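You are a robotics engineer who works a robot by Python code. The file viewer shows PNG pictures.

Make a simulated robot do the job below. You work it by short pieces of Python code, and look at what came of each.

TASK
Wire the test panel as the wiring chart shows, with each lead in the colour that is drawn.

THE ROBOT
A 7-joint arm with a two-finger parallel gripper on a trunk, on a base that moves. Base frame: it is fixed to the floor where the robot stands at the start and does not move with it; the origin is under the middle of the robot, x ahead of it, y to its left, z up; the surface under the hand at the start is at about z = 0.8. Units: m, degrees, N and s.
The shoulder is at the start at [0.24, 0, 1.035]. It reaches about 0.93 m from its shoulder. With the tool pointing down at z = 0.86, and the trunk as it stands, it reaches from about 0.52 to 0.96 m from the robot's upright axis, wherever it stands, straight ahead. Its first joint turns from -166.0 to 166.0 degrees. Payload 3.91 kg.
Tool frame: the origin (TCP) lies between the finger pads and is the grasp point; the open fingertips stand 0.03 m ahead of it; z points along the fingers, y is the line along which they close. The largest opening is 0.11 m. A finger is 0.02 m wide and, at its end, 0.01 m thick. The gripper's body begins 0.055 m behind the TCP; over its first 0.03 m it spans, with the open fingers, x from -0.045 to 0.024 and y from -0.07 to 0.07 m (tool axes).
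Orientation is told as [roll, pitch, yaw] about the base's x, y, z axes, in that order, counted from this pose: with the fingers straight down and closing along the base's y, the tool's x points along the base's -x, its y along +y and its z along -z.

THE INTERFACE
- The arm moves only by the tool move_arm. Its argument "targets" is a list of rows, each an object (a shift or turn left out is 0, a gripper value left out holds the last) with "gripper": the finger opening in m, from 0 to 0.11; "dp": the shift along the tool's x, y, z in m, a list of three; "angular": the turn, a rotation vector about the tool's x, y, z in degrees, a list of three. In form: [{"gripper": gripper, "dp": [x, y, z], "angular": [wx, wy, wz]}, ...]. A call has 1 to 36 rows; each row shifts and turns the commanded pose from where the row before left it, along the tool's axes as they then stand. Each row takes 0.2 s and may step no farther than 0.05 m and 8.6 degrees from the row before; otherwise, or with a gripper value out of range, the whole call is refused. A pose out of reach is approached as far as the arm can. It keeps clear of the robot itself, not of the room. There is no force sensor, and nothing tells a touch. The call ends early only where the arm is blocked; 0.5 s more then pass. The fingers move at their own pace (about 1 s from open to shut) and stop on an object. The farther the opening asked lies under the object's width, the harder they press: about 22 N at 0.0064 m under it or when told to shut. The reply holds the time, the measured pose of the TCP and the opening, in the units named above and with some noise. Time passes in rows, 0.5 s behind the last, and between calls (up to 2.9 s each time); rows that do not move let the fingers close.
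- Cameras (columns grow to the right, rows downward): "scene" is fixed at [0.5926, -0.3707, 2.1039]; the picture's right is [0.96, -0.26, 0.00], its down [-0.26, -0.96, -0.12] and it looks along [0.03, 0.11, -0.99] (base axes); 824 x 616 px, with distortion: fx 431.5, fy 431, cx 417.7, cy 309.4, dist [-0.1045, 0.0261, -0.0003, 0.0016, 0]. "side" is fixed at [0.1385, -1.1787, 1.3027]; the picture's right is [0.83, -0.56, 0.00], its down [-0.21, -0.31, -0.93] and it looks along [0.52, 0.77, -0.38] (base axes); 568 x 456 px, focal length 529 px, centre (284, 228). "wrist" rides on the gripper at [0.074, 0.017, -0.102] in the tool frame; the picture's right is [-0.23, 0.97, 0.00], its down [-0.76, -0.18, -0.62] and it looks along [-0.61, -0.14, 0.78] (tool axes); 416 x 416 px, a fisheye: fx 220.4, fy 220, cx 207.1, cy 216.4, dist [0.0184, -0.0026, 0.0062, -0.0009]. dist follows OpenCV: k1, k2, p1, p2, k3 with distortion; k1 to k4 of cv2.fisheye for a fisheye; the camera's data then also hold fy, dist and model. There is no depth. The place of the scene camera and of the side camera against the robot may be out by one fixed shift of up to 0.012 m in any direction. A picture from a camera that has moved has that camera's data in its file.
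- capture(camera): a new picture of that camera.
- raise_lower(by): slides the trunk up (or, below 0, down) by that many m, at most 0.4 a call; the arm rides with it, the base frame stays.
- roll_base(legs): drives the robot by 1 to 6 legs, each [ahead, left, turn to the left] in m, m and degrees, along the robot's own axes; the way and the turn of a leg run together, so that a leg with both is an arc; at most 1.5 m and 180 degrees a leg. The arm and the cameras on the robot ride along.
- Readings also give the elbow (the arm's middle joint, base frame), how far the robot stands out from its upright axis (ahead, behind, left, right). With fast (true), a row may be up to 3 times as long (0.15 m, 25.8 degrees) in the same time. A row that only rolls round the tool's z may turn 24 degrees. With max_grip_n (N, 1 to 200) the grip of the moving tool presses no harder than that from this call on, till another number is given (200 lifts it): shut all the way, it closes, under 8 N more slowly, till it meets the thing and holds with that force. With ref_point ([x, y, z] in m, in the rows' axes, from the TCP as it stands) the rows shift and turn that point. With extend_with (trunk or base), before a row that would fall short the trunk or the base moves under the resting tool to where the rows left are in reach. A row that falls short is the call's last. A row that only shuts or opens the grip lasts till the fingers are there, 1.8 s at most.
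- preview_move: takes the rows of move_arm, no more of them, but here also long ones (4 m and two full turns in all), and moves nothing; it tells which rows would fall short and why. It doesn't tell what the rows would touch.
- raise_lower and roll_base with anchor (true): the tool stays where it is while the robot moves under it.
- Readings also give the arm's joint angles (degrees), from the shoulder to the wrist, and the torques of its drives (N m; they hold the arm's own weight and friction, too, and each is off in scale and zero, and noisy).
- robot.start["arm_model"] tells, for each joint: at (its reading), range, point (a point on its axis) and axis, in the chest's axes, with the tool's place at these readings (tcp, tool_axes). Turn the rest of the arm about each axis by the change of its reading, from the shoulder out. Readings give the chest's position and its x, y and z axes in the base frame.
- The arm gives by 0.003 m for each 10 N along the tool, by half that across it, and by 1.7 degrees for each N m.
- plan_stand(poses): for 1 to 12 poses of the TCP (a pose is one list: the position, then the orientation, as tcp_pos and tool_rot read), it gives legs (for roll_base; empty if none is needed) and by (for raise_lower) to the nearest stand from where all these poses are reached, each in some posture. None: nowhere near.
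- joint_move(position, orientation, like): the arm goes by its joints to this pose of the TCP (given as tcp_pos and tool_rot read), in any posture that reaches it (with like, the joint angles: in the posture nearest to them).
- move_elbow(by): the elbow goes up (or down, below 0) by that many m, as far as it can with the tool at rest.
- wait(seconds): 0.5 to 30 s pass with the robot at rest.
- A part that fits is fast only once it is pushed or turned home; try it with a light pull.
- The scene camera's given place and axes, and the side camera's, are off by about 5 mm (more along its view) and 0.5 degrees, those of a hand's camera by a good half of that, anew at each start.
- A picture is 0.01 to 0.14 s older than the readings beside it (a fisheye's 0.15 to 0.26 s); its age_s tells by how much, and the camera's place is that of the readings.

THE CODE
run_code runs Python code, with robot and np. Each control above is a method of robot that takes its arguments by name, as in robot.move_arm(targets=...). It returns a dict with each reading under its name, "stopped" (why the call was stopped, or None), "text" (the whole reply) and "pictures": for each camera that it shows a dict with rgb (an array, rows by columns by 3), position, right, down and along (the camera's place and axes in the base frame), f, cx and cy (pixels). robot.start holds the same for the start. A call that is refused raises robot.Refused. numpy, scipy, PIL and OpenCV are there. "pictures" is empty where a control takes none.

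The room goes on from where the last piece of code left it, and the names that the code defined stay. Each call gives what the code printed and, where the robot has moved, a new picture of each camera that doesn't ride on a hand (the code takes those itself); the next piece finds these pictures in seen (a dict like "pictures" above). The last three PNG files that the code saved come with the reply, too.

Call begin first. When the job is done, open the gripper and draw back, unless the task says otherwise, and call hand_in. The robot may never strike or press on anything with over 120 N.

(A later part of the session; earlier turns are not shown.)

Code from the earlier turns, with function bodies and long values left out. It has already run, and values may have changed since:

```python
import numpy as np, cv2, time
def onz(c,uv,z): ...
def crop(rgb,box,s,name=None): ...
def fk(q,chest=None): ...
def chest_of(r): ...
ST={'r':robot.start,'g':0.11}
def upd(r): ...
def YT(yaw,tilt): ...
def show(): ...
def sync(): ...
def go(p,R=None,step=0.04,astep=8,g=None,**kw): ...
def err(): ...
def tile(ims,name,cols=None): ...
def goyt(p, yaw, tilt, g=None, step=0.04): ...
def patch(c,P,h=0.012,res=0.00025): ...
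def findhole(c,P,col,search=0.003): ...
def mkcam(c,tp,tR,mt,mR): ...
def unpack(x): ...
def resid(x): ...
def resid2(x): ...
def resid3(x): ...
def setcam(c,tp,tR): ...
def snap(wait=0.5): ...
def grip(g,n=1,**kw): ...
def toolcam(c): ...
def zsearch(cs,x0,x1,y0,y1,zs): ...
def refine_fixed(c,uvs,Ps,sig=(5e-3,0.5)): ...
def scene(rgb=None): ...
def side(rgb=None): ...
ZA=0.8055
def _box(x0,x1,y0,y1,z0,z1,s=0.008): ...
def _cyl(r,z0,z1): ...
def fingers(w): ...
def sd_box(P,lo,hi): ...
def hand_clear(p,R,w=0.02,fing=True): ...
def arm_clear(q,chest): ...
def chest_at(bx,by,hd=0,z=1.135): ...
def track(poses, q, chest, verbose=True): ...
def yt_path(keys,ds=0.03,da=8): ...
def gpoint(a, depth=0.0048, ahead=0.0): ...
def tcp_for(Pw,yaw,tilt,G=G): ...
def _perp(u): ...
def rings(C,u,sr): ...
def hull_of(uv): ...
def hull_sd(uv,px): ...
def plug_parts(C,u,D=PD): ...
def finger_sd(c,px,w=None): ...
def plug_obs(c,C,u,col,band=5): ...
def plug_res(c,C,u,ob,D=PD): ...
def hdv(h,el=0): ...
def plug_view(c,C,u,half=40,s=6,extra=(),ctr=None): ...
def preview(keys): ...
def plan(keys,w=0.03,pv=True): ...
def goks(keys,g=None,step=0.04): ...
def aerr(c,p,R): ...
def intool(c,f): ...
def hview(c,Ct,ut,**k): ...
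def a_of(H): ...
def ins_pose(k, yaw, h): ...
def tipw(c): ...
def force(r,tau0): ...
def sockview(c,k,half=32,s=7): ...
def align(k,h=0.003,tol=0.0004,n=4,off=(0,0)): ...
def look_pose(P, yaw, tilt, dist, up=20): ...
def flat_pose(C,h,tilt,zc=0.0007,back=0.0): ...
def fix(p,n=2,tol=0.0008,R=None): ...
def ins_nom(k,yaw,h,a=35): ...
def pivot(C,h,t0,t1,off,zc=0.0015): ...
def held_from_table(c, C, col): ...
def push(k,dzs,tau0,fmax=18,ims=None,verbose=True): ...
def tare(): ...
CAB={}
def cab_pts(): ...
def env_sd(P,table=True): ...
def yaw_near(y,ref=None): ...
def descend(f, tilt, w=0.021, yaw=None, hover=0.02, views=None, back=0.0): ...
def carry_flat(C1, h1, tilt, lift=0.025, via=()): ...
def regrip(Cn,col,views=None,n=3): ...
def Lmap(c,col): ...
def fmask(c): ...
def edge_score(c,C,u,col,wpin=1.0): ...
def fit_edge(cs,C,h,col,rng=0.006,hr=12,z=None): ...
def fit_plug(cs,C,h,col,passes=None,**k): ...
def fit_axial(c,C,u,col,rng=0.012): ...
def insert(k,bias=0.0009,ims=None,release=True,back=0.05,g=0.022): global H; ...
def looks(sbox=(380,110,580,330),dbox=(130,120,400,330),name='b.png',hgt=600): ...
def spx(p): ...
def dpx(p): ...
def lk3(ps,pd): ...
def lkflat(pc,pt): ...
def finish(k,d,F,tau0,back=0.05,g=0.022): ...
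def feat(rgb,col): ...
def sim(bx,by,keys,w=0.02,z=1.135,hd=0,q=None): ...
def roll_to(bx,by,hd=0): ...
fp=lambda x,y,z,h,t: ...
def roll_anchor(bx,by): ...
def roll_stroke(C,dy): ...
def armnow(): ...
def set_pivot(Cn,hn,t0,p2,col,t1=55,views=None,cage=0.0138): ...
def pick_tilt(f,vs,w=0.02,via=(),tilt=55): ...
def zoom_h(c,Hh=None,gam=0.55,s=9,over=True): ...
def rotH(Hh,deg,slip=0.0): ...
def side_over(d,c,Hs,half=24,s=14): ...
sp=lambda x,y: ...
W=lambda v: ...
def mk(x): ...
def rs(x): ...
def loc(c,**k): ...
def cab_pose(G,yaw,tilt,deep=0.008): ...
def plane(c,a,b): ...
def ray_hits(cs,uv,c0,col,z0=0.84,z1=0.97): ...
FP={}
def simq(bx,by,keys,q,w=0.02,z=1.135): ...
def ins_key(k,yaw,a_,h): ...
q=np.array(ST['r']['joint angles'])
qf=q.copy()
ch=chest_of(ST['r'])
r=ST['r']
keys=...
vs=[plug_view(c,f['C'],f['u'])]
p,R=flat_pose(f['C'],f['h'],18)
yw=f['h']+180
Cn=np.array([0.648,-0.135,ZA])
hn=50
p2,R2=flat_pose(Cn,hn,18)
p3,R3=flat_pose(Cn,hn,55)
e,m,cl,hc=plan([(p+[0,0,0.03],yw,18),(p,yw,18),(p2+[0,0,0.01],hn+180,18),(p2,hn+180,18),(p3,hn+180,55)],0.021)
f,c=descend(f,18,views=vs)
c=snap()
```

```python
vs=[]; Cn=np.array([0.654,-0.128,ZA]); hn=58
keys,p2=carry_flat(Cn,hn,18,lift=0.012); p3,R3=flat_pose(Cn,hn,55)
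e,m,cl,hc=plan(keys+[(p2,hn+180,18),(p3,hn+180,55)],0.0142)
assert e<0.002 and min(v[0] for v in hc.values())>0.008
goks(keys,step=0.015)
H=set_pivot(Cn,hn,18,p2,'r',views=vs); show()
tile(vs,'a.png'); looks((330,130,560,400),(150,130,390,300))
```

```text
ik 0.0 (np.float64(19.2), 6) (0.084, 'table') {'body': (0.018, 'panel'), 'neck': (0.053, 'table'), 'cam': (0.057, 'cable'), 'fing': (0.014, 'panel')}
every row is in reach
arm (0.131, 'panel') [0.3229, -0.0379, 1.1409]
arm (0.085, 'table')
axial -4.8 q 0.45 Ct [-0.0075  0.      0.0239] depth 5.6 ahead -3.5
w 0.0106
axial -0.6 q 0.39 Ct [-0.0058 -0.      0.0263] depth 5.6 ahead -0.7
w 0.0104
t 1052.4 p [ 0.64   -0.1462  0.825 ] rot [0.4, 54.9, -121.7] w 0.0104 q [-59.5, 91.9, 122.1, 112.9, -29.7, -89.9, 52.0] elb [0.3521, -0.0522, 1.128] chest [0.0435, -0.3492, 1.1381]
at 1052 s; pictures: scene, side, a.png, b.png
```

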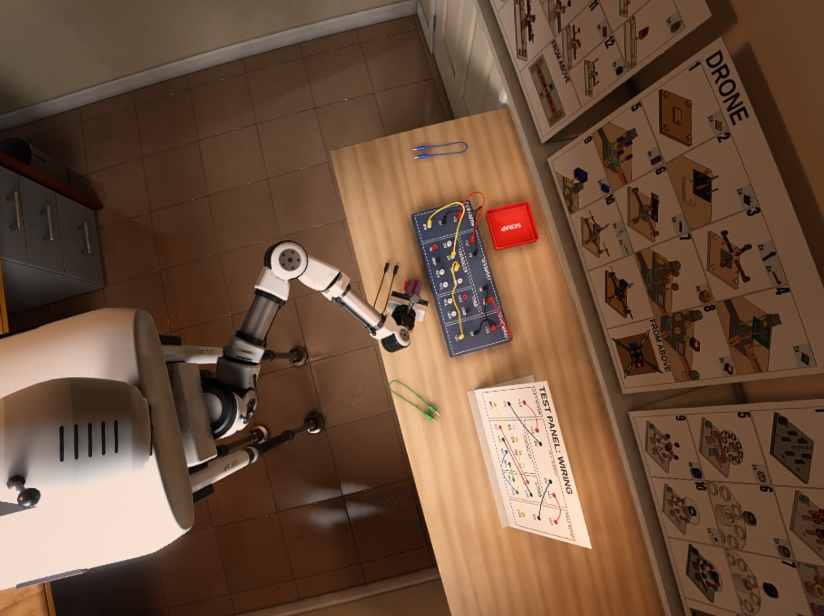

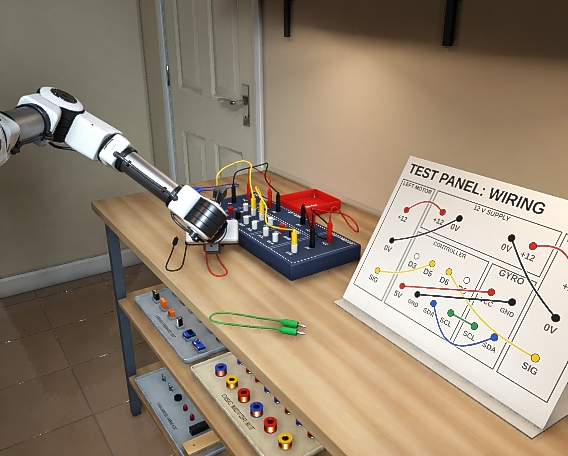

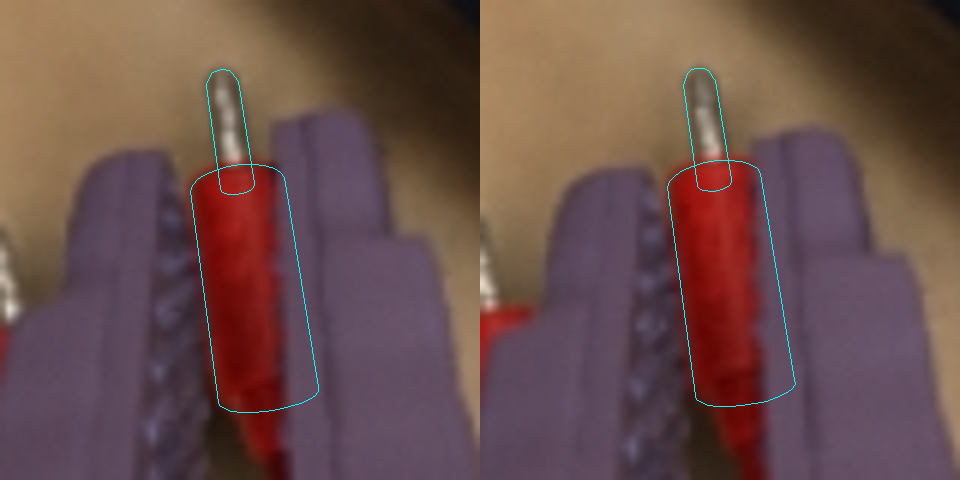

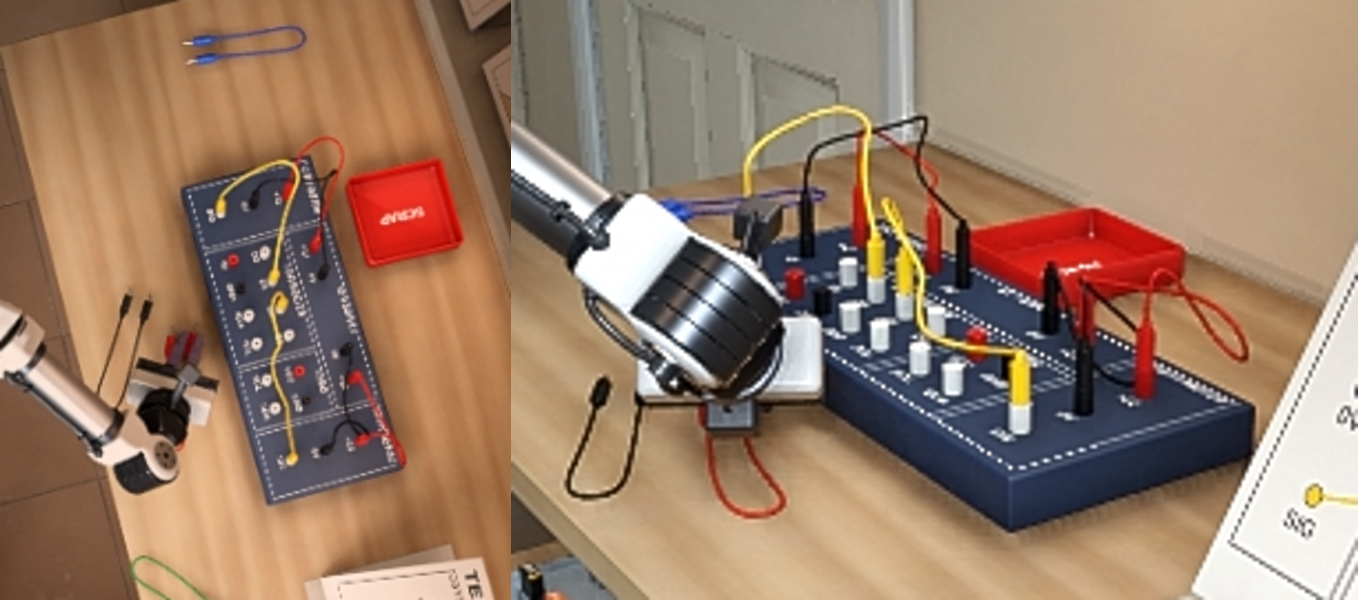

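```python
a=a_of(H); yaw=360; p1,R1=ins_pose('C5V',yaw,0.018)
keys=[(ST['cp']+[-0.003,0,0.04],240,50),((0.64,-0.13,0.91),265,20),((0.66,-0.09,0.94),315,-10),(p1+[-0.01,0,0.02],yaw-5,-a),(p1,yaw,-a)]
e,m,cl,hc=plan(keys,0.011)
assert e<0.002 and min(v[0] for v in hc.values())>0.012
goks(keys,step=0.025)
c=snap(); loc(c); tile([sockview(c,'C5V'),crop(c['rgb'],(0,0,416,416),1.4)],'a.png')
show(); looks((330,130,560,400),(130,130,370,300))
```

```text
ik 0.0 (np.float64(20.4), 6) (0.111, 'table') {'body': (0.029, 'panel'), 'neck': (0.078, 'table'), 'cam': (0.114, 'cable'), 'fing': (0.024, 'panel')}
every row is in reach
loc 5 [ 0.27  0.26 -0.35 -0.01 -0.01  0.07] rms px 0.09
t 1060.2 p [ 0.7148 -0.0467  0.9223] rot [-0.5, -35.1, 0.0] w 0.0109 q [-79.5, 74.0, 81.3, 92.7, -68.1, -64.6, -11.4] elb [0.2359, -0.0139, 1.0425] chest [0.043, -0.3494, 1.1346]
at 1060 s; pictures: scene, side, a.png, b.png
```

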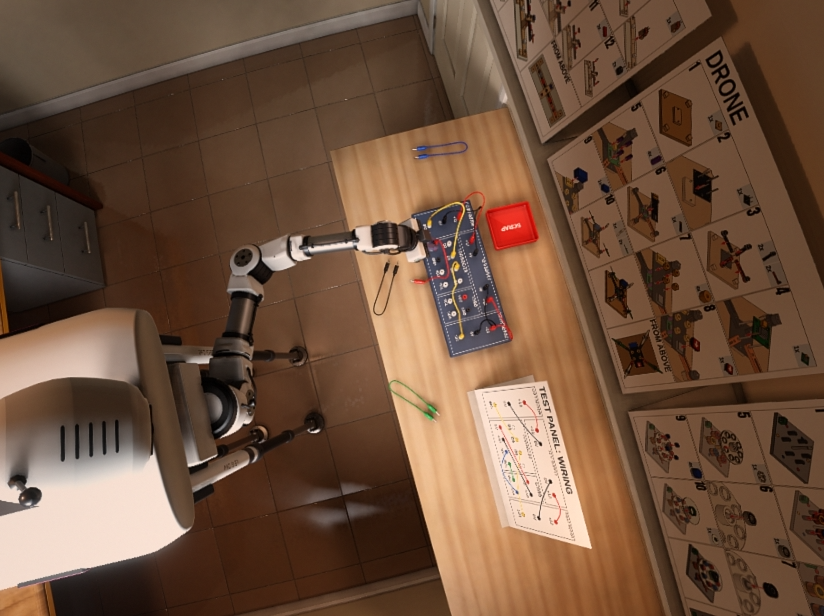

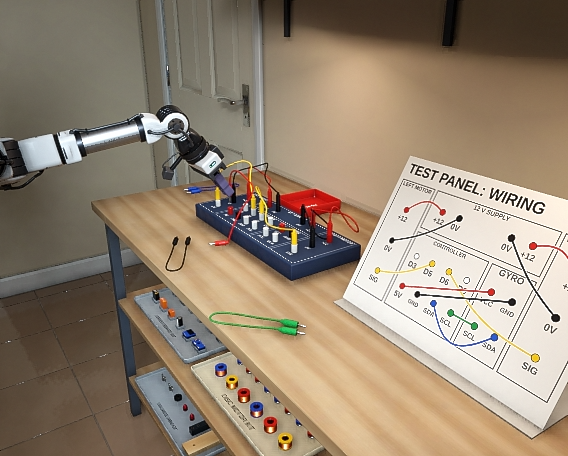

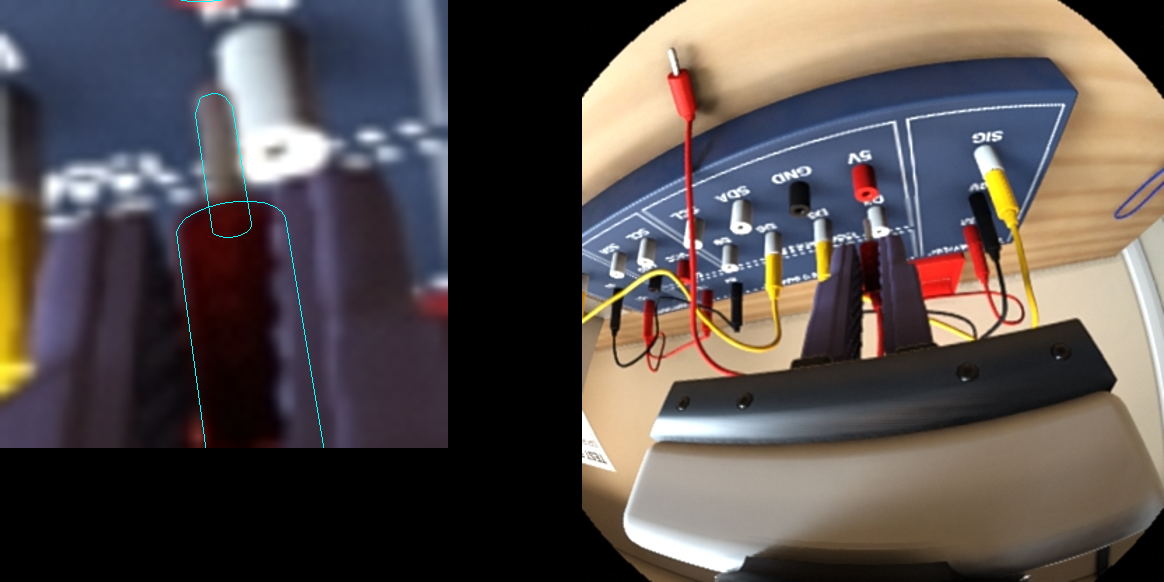

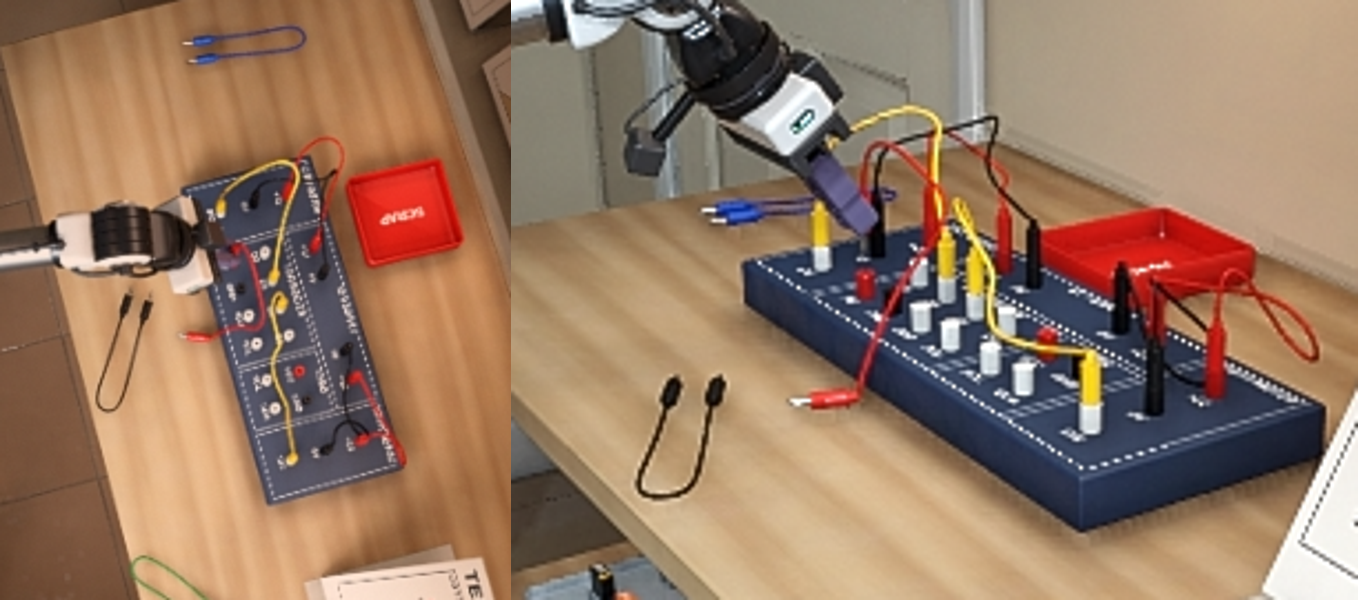

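```python
ims=[]
ok=insert('C5V',bias=0.0005,ims=ims,g=0.02); print(ok)
tile(ims,'a.png'); show(); looks((330,130,560,400),(130,130,370,300))
```

```text
tip err [ 0.05 -0.97 -1.24] axis [ 0.    -0.006 -1.   ]
tip err [-0.2  -0.93 -0.02] axis [ 0.001 -0.007 -1.   ]
tip err [0.24 0.07 0.05] axis [ 0.    -0.007 -1.   ]
  tip [ 0.8 -0.4 -1.9] F [0.9 0.2 1.1]
  tip [ 1.2  0.3 -4.6] F [1.3 0.5 3.5]
  tip [ 1.3  0.4 -9.2] F [1.  1.8 5. ]
  tip [  1.1   0.5 -10.4] F [0.1 0.2 8.5]
  tip [  1.7   0.2 -11.8] F [-0.1 -0.  11.6]
  tip [  1.2   0.7 -15.7] F [2.9 1.1 9.9]
  tip [  1.2   0.7 -15.8] F [-0.1 -0.2 12.4]
  tip [  1.2   0.8 -15.9] F [ 1.2 -0.5 17.5]
pull test: moved -0.2 mm at -3.0 N OK
True
t 1081.5 p [ 0.6867 -0.0454  0.928 ] rot [-0.2, -34.9, -0.1] w 0.0197 q [-83.9, 74.1, 81.7, 97.9, -68.4, -65.8, -12.1] elb [0.2139, -0.0069, 1.0417] chest [0.042, -0.3488, 1.1337]
at 1081 s; pictures: scene, side, a.png, b.png
```

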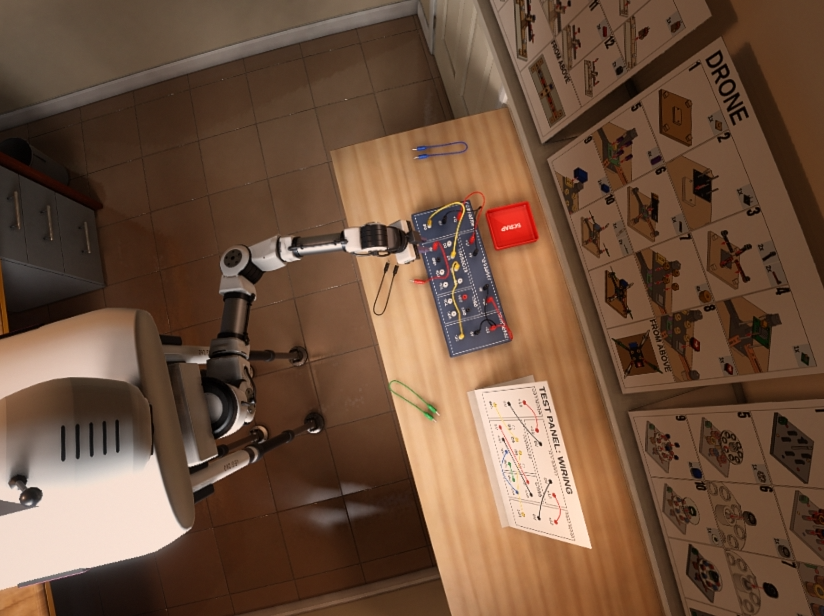

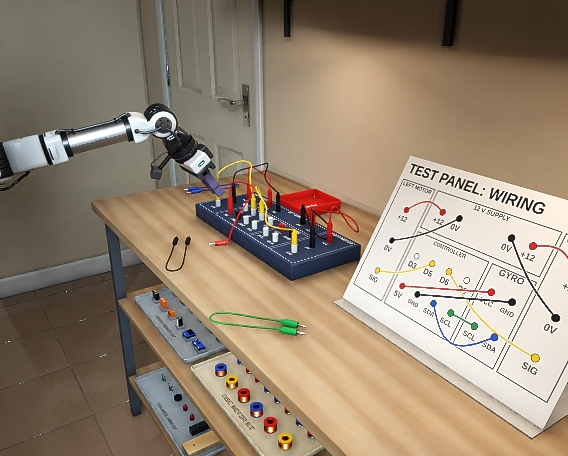

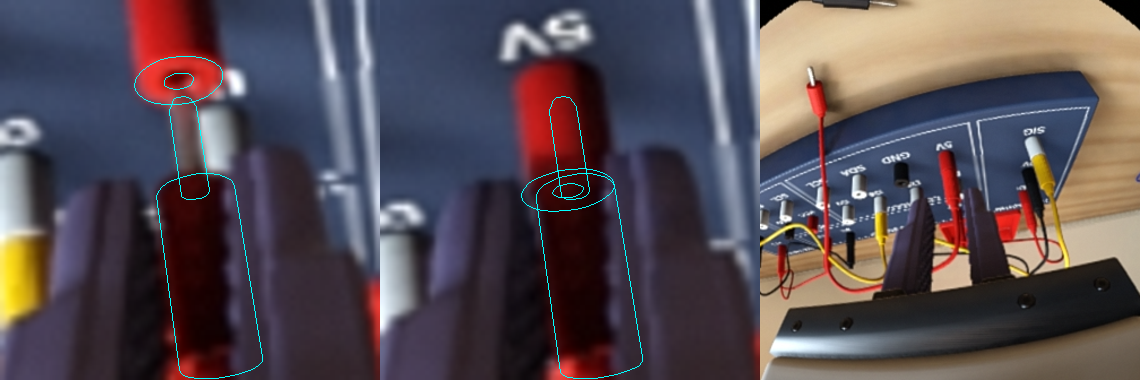

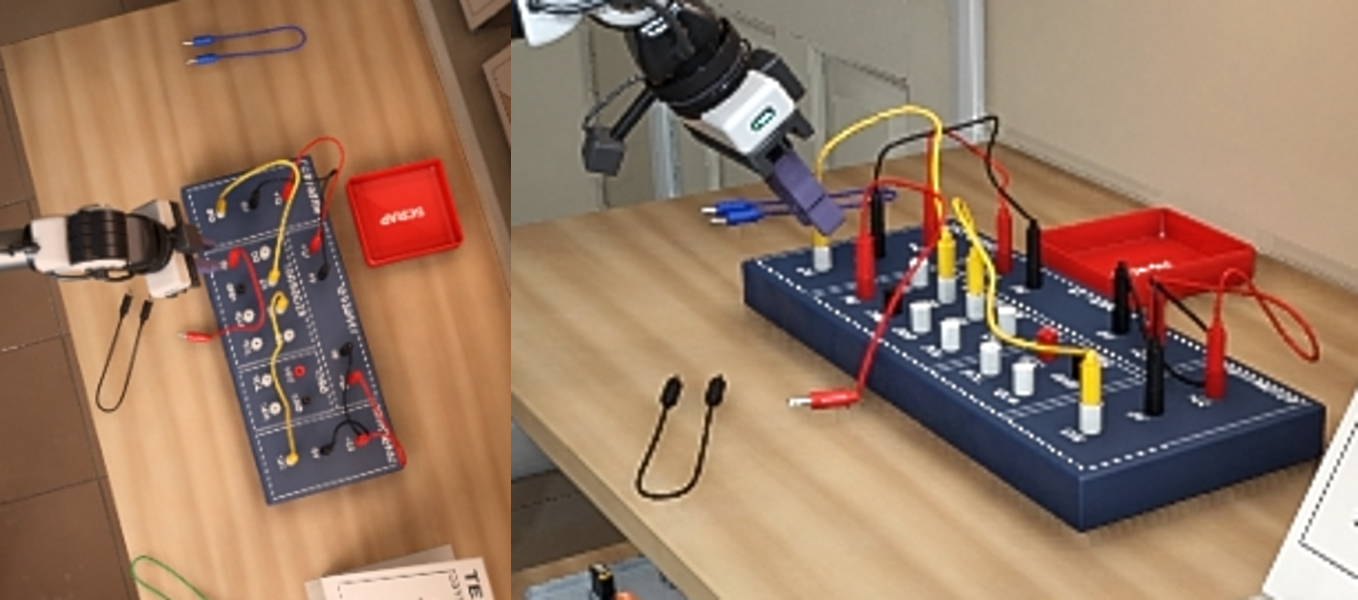

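```python
CAB['r3']=[[0.734,-0.0455,0.895],[0.738,-0.06,0.925],[0.752,-0.11,0.92],[0.735,-0.145,0.885],[0.70,-0.145,0.845]]
def find_plug(c,pc,pt,col,s=1.0,rng=0.004,hr=12):
    P=onz(c,(np.array([pc,pt],float)+.5)/s-.5,ZA); h0=np.degrees(np.arctan2(*(P[1]-P[0])[[1,0]])); f=fit_plug([c],P[0],h0,col,rng=rng,hr=hr); print('guess',P[0],round(h0,1),'fit',f['C'],round(f['h'],1),round(f['rms'],2)); return f
c=snap(); loc(c)
f=find_plug(c,(40+(817-760)*336/380,100*336/380),(40+(810-760)*336/380,65*336/380),'r'); vs=[plug_view(c,f['C'],f['u'])]
t0=-8; p,R=flat_pose(f['C'],f['h'],t0); yw=yaw_near(f['h']+180)
keys=[(ST['cp']+[-0.03,-0.02,0.02],350,-25),(p+[-0.008,0.004,0.07],yw,t0),(p+[0,0,0.03],yw,t0)]
e,m,cl,hc=plan(keys+[(p,yw,t0)],0.021)
assert e<0.002 and min(v[0] for v in hc.values())>0.003
goks(keys,g=0.021,step=0.03); c=snap(); loc(c); f=fit_plug([c],f['C'],f['h'],'r'); print(f); vs.append(plug_view(c,f['C'],f['u']))
tile(vs,'a.png')
```

```text
loc 4 [-0.41 -0.17 -0.68  0.01  0.02 -0.01] rms px 0.14
guess [ 0.6634 -0.1274  0.8055] 155.8 fit [ 0.6619 -0.1266  0.8055] 158.5 -0.78
ik 0.0 (np.float64(31.8), 6) (0.099, 'cable') {'body': (0.02, 'cable'), 'neck': (0.063, 'cable'), 'cam': (0.106, 'table'), 'fing': (0.012, 'panel')}
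every row is in reach
loc: too few []
{'C': array([ 0.6621, -0.1262,  0.8055]), 'h': 158.4129419528891, 'u': array([-0.9299,  0.3679,  0.    ]), 'rms': -0.822940263748169, 'col': 'r'}
at 1085 s; pictures: scene, side, a.png
```

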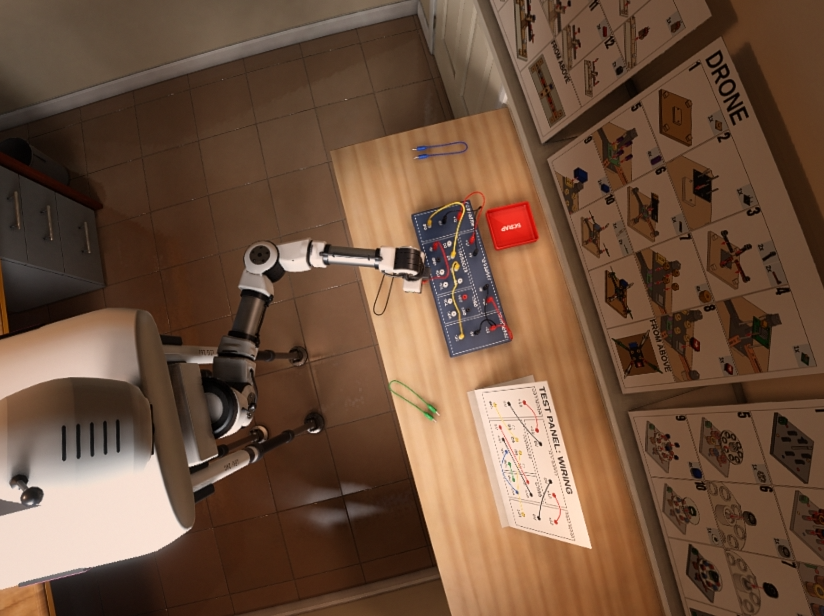

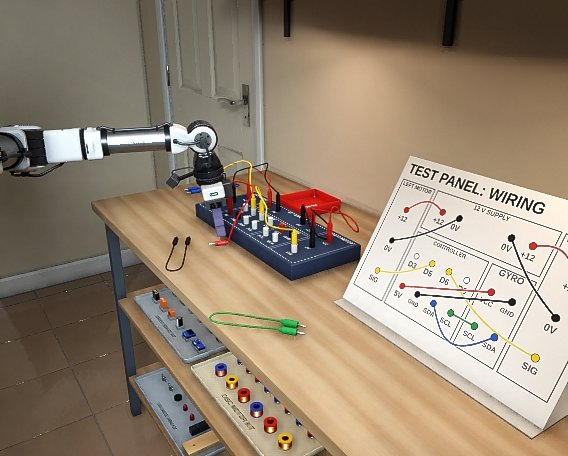

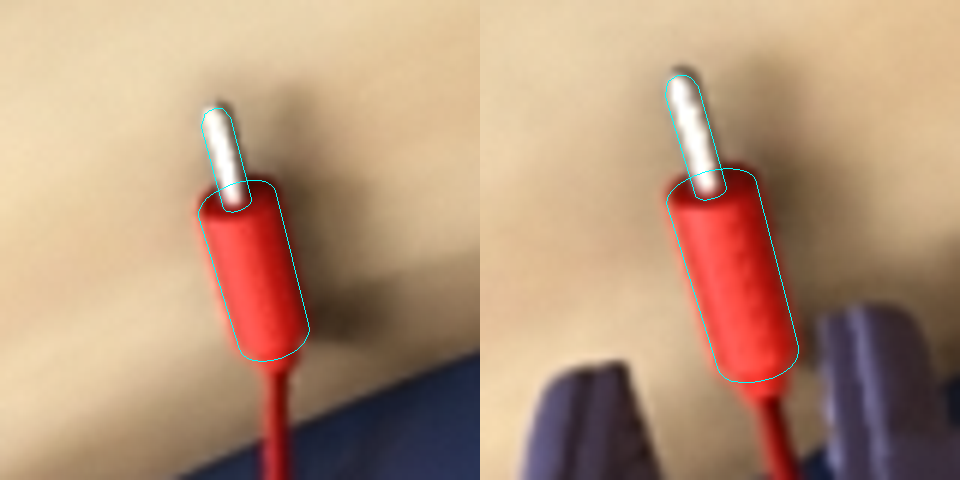

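```python
vs=[]
f,c=descend(f,t0,views=None); grip(0.0); c=snap(); print('w',c['w']); vs.append(plug_view(c,f['C'],f['u']))
assert c['w']>0.009
Cn=np.array([0.642,-0.145,ZA]); hn=68
keys,p2=carry_flat(Cn,hn,t0,lift=0.012); p3,R3=flat_pose(Cn,hn,55)
e,m,cl,hc=plan(keys+[(p2,hn+180,t0),(p3,hn+180,55)],0.0142)
assert e<0.002 and min(v[0] for v in hc.values())>0.002
goks(keys,step=0.015)
H=set_pivot(Cn,hn,t0,p2,'r',views=vs); show()
tile(vs,'a.png'); looks((330,130,560,400),(130,130,370,300))
```

```text
hover fit [ 0.6606 -0.1265  0.8055] 159.1 -0.87
corner z 0.8009 err [-0.1 -0.   0.2]
w 0.0108
ik 0.0 (np.float64(14.2), 6) (0.084, 'table') {'body': (0.01, 'cable'), 'neck': (0.053, 'table'), 'cam': (0.016, 'cable'), 'fing': (0.014, 'panel')}
every row is in reach
arm (0.125, 'posts') [0.3305, -0.0398, 1.1098]
arm (0.084, 'table')
axial -9.0 q 0.19 Ct [-0.0106  0.      0.0205] depth 5.0 ahead -8.1
w 0.0107
axial -9.6 q 0.38 Ct [-0.0115 -0.      0.0198] depth 4.7 ahead -9.2
w 0.0108
axial -10.6 q 0.43 Ct [-0.0112  0.      0.019 ] depth 5.3 ahead -9.7
w 0.0108
t 1109.5 p [ 0.6264 -0.1797  0.8267] rot [0.3, 54.8, -111.9] w 0.0108 q [-55.1, 89.8, 117.8, 112.8, -37.2, -102.0, 46.5] elb [0.3743, -0.068, 1.1035] chest [0.0434, -0.349, 1.1213]
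at 1110 s; pictures: scene, side, a.png, b.png
```

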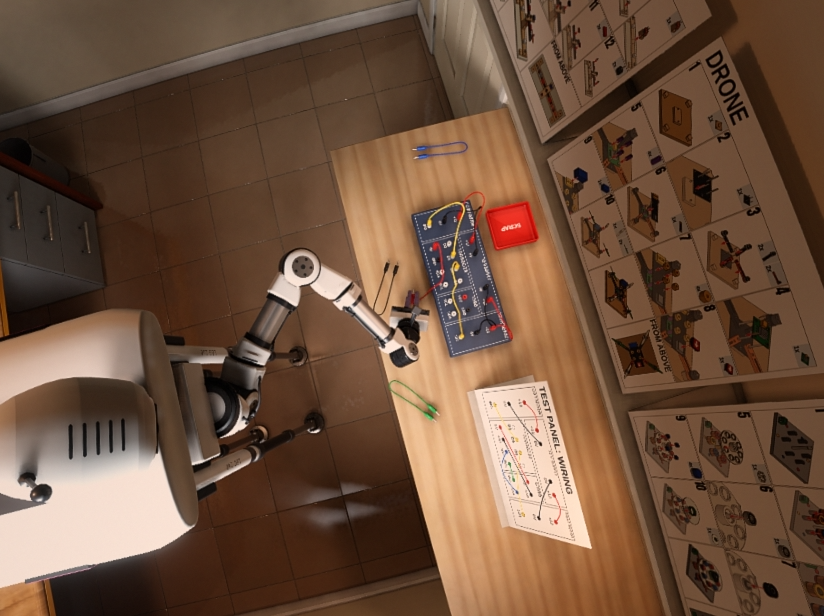

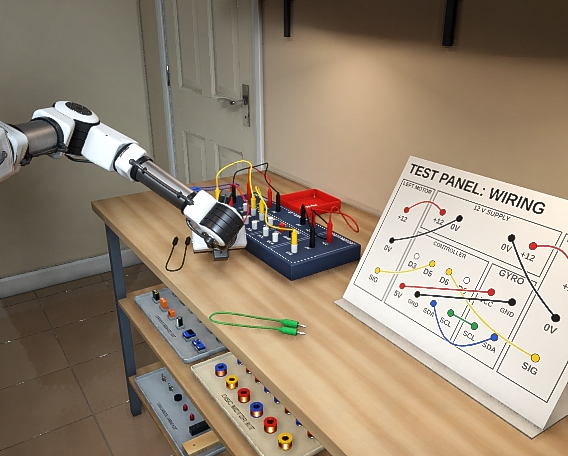

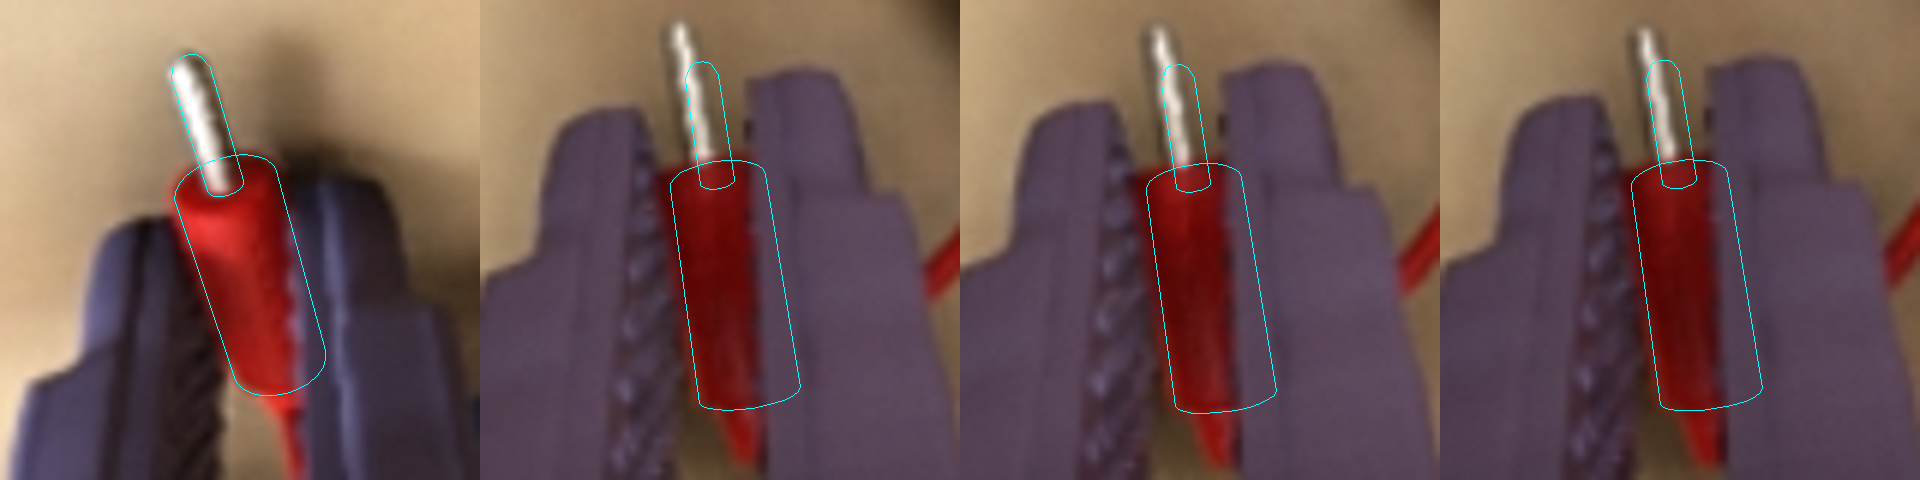

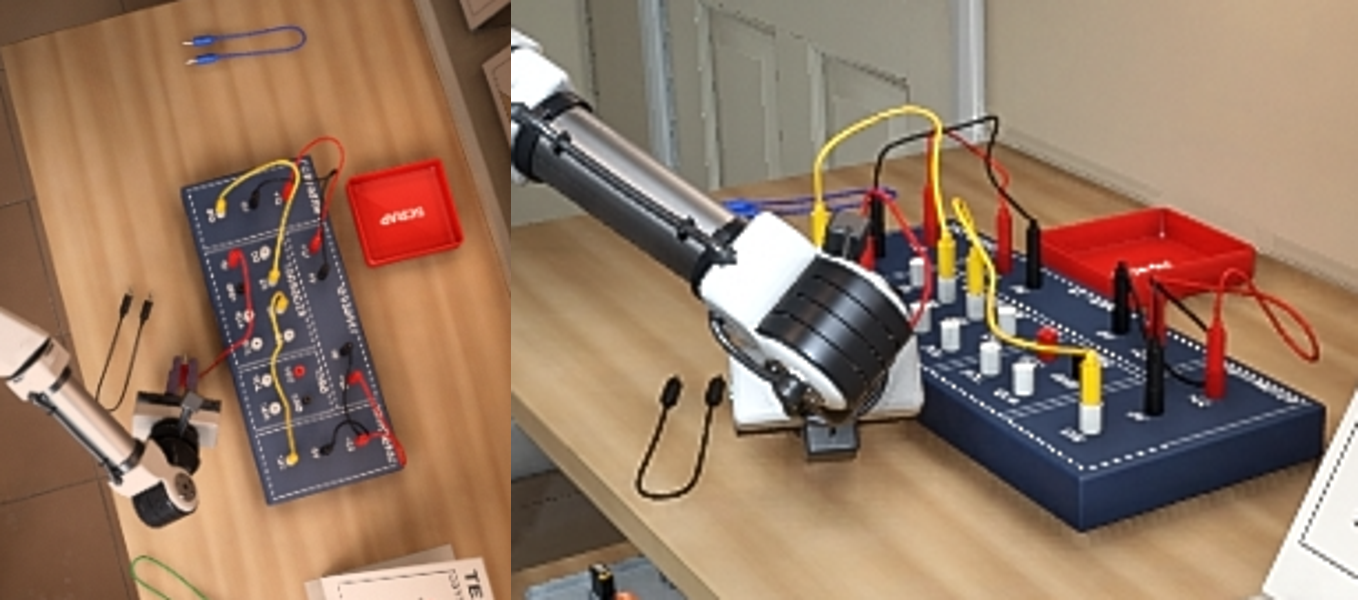

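```python
for Cn,hn in (((0.615,-0.20),275),((0.625,-0.19),290),((0.61,-0.21),265)):
    Cn=np.array([*Cn,ZA]); p2,R2=flat_pose(Cn,hn,30); p3,R3=flat_pose(Cn,hn,55)
    keys=[(ST['cp']+[0,0,0.03],248,40),((0.63,-0.17,0.87),280,15),((0.62,-0.17,0.87),360,10),(p2+[0,0,0.03],hn+180,25),(p2,hn+180,30),(p3,hn+180,55)]
    plan(keys,0.0142)
    qs=simq(-0.0936,-0.35,[(ST['cp'],248,55)]+keys,np.array(ST['r']['joint angles']),z=1.13); print(qs[-1].round(0))
```

```text
ik 0.0 (np.float64(17.1), 6) (0.08, 'panel') {'body': (0.014, 'panel'), 'neck': (0.053, 'table'), 'cam': (0.104, 'cable'), 'fing': (0.038, 'panel')}
every row is in reach
(-0.0936, -0.35) 0.0 0.0 (np.float64(17.5), 6) (0.08, 'panel') {'body': (0.014, 'panel'), 'neck': (0.053, 'table'), 'cam': (0.104, 'cable'), 'fing': (0.035, 'panel')}
[ -79.   60.   83.   81. -114.  -87.  -94.]
ik 0.0 (np.float64(17.1), 6) (0.084, 'table') {'body': (0.021, 'table'), 'neck': (0.053, 'table'), 'cam': (0.104, 'cable'), 'fing': (0.038, 'panel')}
every row is in reach
(-0.0936, -0.35) 0.0 0.0 (np.float64(17.5), 6) (0.084, 'table') {'body': (0.021, 'table'), 'neck': (0.053, 'table'), 'cam': (0.104, 'cable'), 'fing': (0.035, 'panel')}
[ -86.   55.   82.   89. -107.  -79. -105.]
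ik 0.0 (np.float64(17.1), 6) (0.056, 'cable') {'body': (0.002, 'panel'), 'neck': (0.045, 'panel'), 'cam': (0.104, 'cable'), 'fing': (0.038, 'panel')}
every row is in reach
(-0.0936, -0.35) 0.0 0.0 (np.float64(17.5), 6) (0.056, 'cable') {'body': (0.002, 'panel'), 'neck': (0.045, 'panel'), 'cam': (0.104, 'cable'), 'fing': (0.035, 'panel')}
[ -75.   63.   85.   76. -117.  -92.  -86.]
at 1110 s; pictures: scene, side
```

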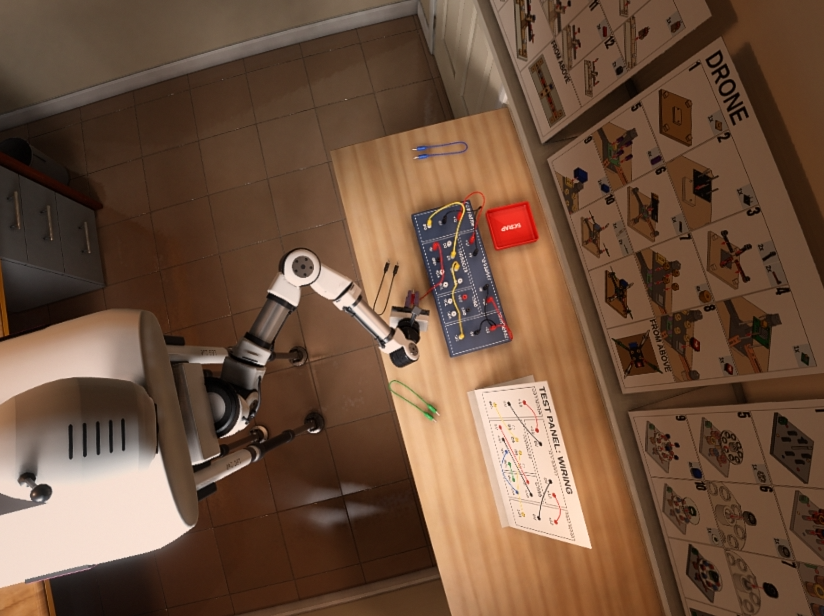

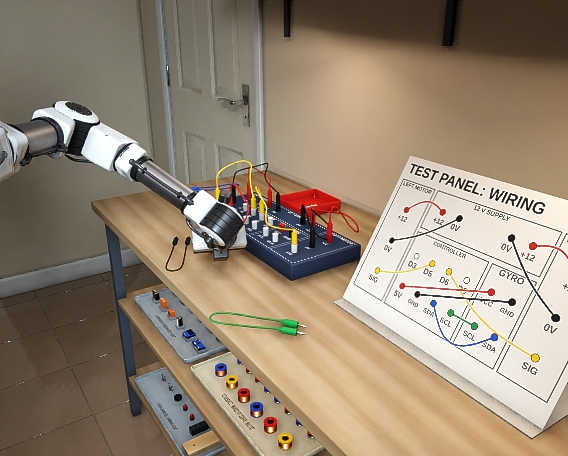

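```python
Cn=np.array([0.615,-0.19,ZA]); hn=275; p2,R2=flat_pose(Cn,hn,30,zc=0.001)
keys=[(ST['cp']+[0,0,0.03],248,40),((0.63,-0.17,0.87),280,15),((0.62,-0.17,0.87),360,10),(p2+[0,0,0.03],hn+180,25),(p2+[0,0,0.003],hn+180,30)]
e,m,cl,hc=plan(keys,0.0142); assert e<0.002
goks(keys,step=0.02); c=snap(); vs=[plug_view(c,Cn,hdv(hn),half=45,s=5)]
go(ST['cp']+p2-c['P'],step=0.004); off=ST['cp']-p2
grip(0.015); c=snap(); vs.append(plug_view(c,Cn,hdv(hn),half=45,s=5))
tile(vs,'a.png'); looks((330,130,560,400),(130,130,370,300))
```

```text
ik 0.0 (np.float64(17.1), 6) (0.098, 'cable') {'body': (0.024, 'panel'), 'neck': (0.083, 'cable'), 'cam': (0.104, 'cable'), 'fing': (0.038, 'panel')}
every row is in reach
at 1121 s; pictures: scene, side, a.png, b.png
```

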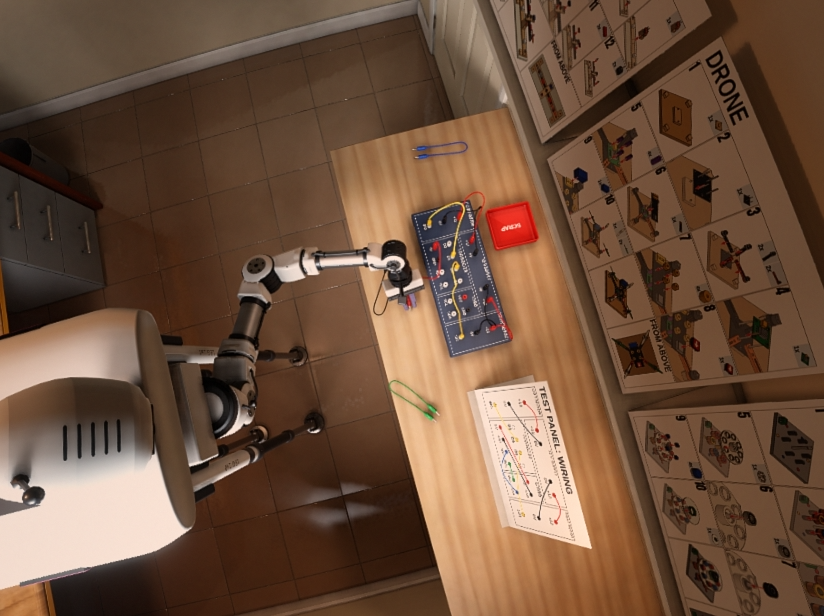

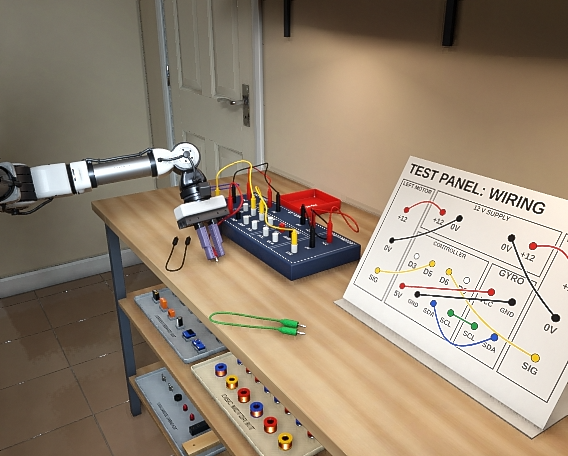

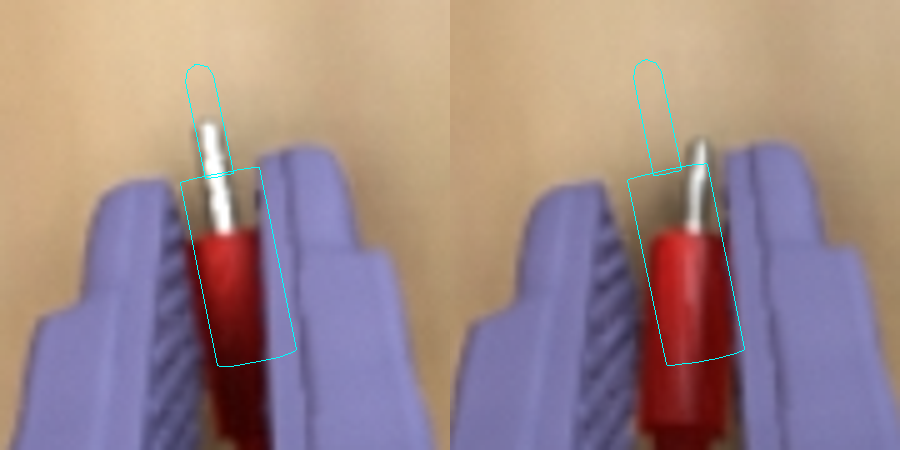

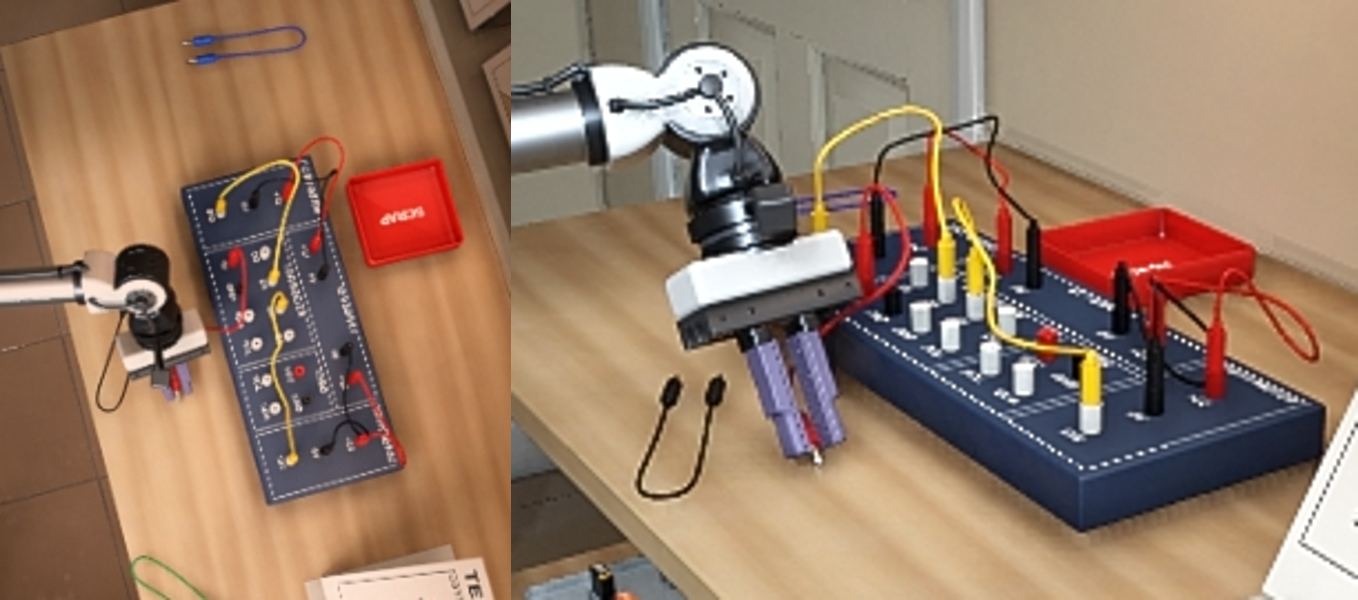

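```python
Cn=Cn-hdv(hn)*0.004
go(ST['cp']-hdv(hn)*0.004,step=0.004)
pivot(Cn,hn,30,55,off,zc=0.0012); c=snap(); p,R=flat_pose(Cn,hn,55,0.0005); go(ST['cp']+p-c['P'])
c=snap(); vs=[plug_view(c,Cn,hdv(hn),half=45,s=5)]
grip(0.0); c=snap(); print(c['w']); H=held_from_table(c,Cn,'r'); vs.append(zoom_h(c)); show()
tile(vs,'a.png'); looks((330,130,560,400),(150,190,270,290))
```

```text
0.0108
axial -11.8 q 0.30 Ct [-0.013   0.      0.0176] depth 4.6 ahead -11.9
t 1126.2 p [ 0.6112 -0.1678  0.8264] rot [0.1, 55.0, 94.9] w 0.0108 q [-78.0, 58.4, 79.5, 78.2, -112.0, -90.5, -92.8] elb [0.2398, -0.0537, 0.9468] chest [0.0427, -0.3482, 1.1296]
at 1126 s; pictures: scene, side, a.png, b.png
```

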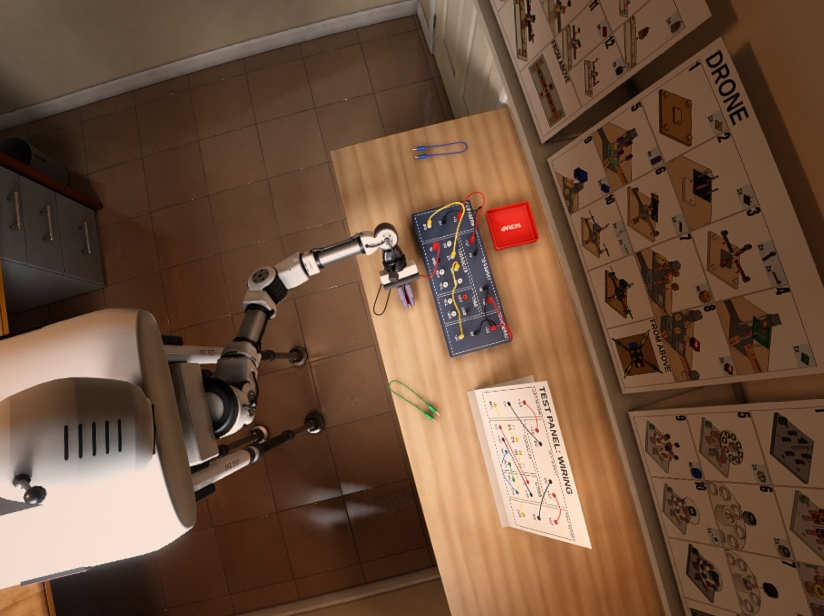

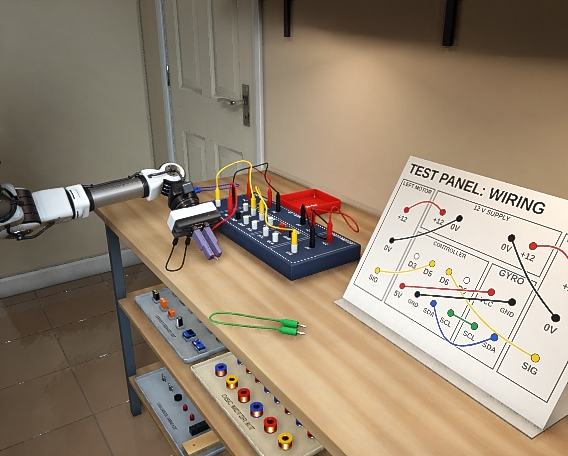

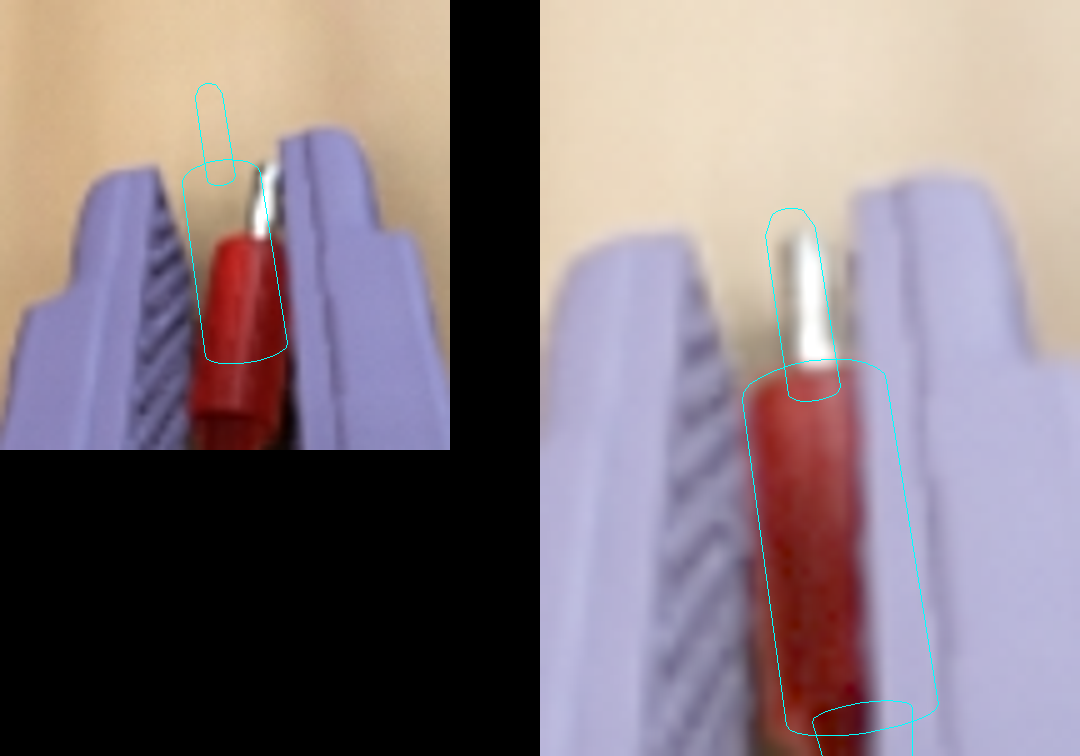

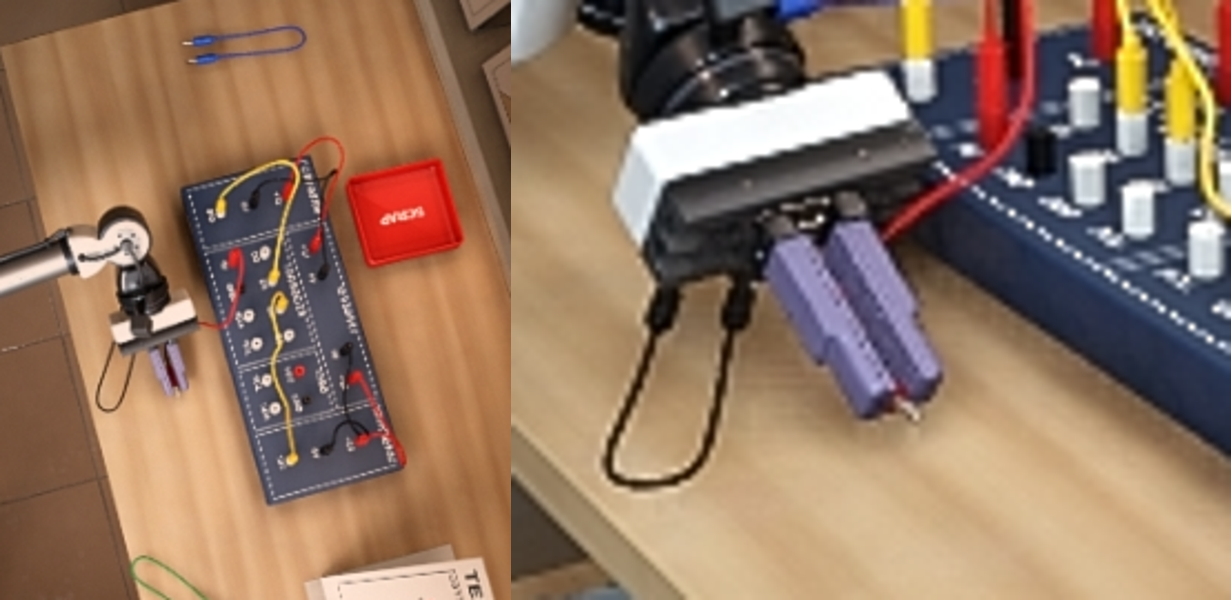

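```python
vs=[]
d=np.array([0.002,0.026,0.0]); print(hand_clear(ST['cp']+d+[0,0.015,0],ST['cR'],0.0142))
p0=ST['cp'].copy(); go(p0+[0,0,0.001],step=0.004); go(p0+d+[0,0,0.001],step=0.008); go(p0+d,step=0.004)
c=snap(); Cn=c['P']+c['R']@H['C']
grip(0.0138); go(ST['cp']-hdv(hn)*0.014,step=0.005)
H=regrip(Cn,'r',vs,n=3); c=snap(); vs.append(zoom_h(c))
tile(vs,'a.png'); looks((330,130,560,400),(150,190,270,290))
```

```text
{'body': (0.012, 'panel'), 'neck': (0.053, 'table'), 'cam': (0.126, 'cable'), 'fing': (0.055, 'panel')}
axial -11.2 q 0.08 Ct [-0.0116 -0.      0.0203] depth 4.2 ahead -8.9
w 0.0107
axial -5.0 q 0.07 Ct [-0.0081 -0.      0.0242] depth 4.9 ahead -3.7
w 0.011
axial -3.4 q 0.08 Ct [-0.0088 -0.      0.0234] depth 4.7 ahead -4.7
w 0.0109
at 1140 s; pictures: scene, side, b.png
```

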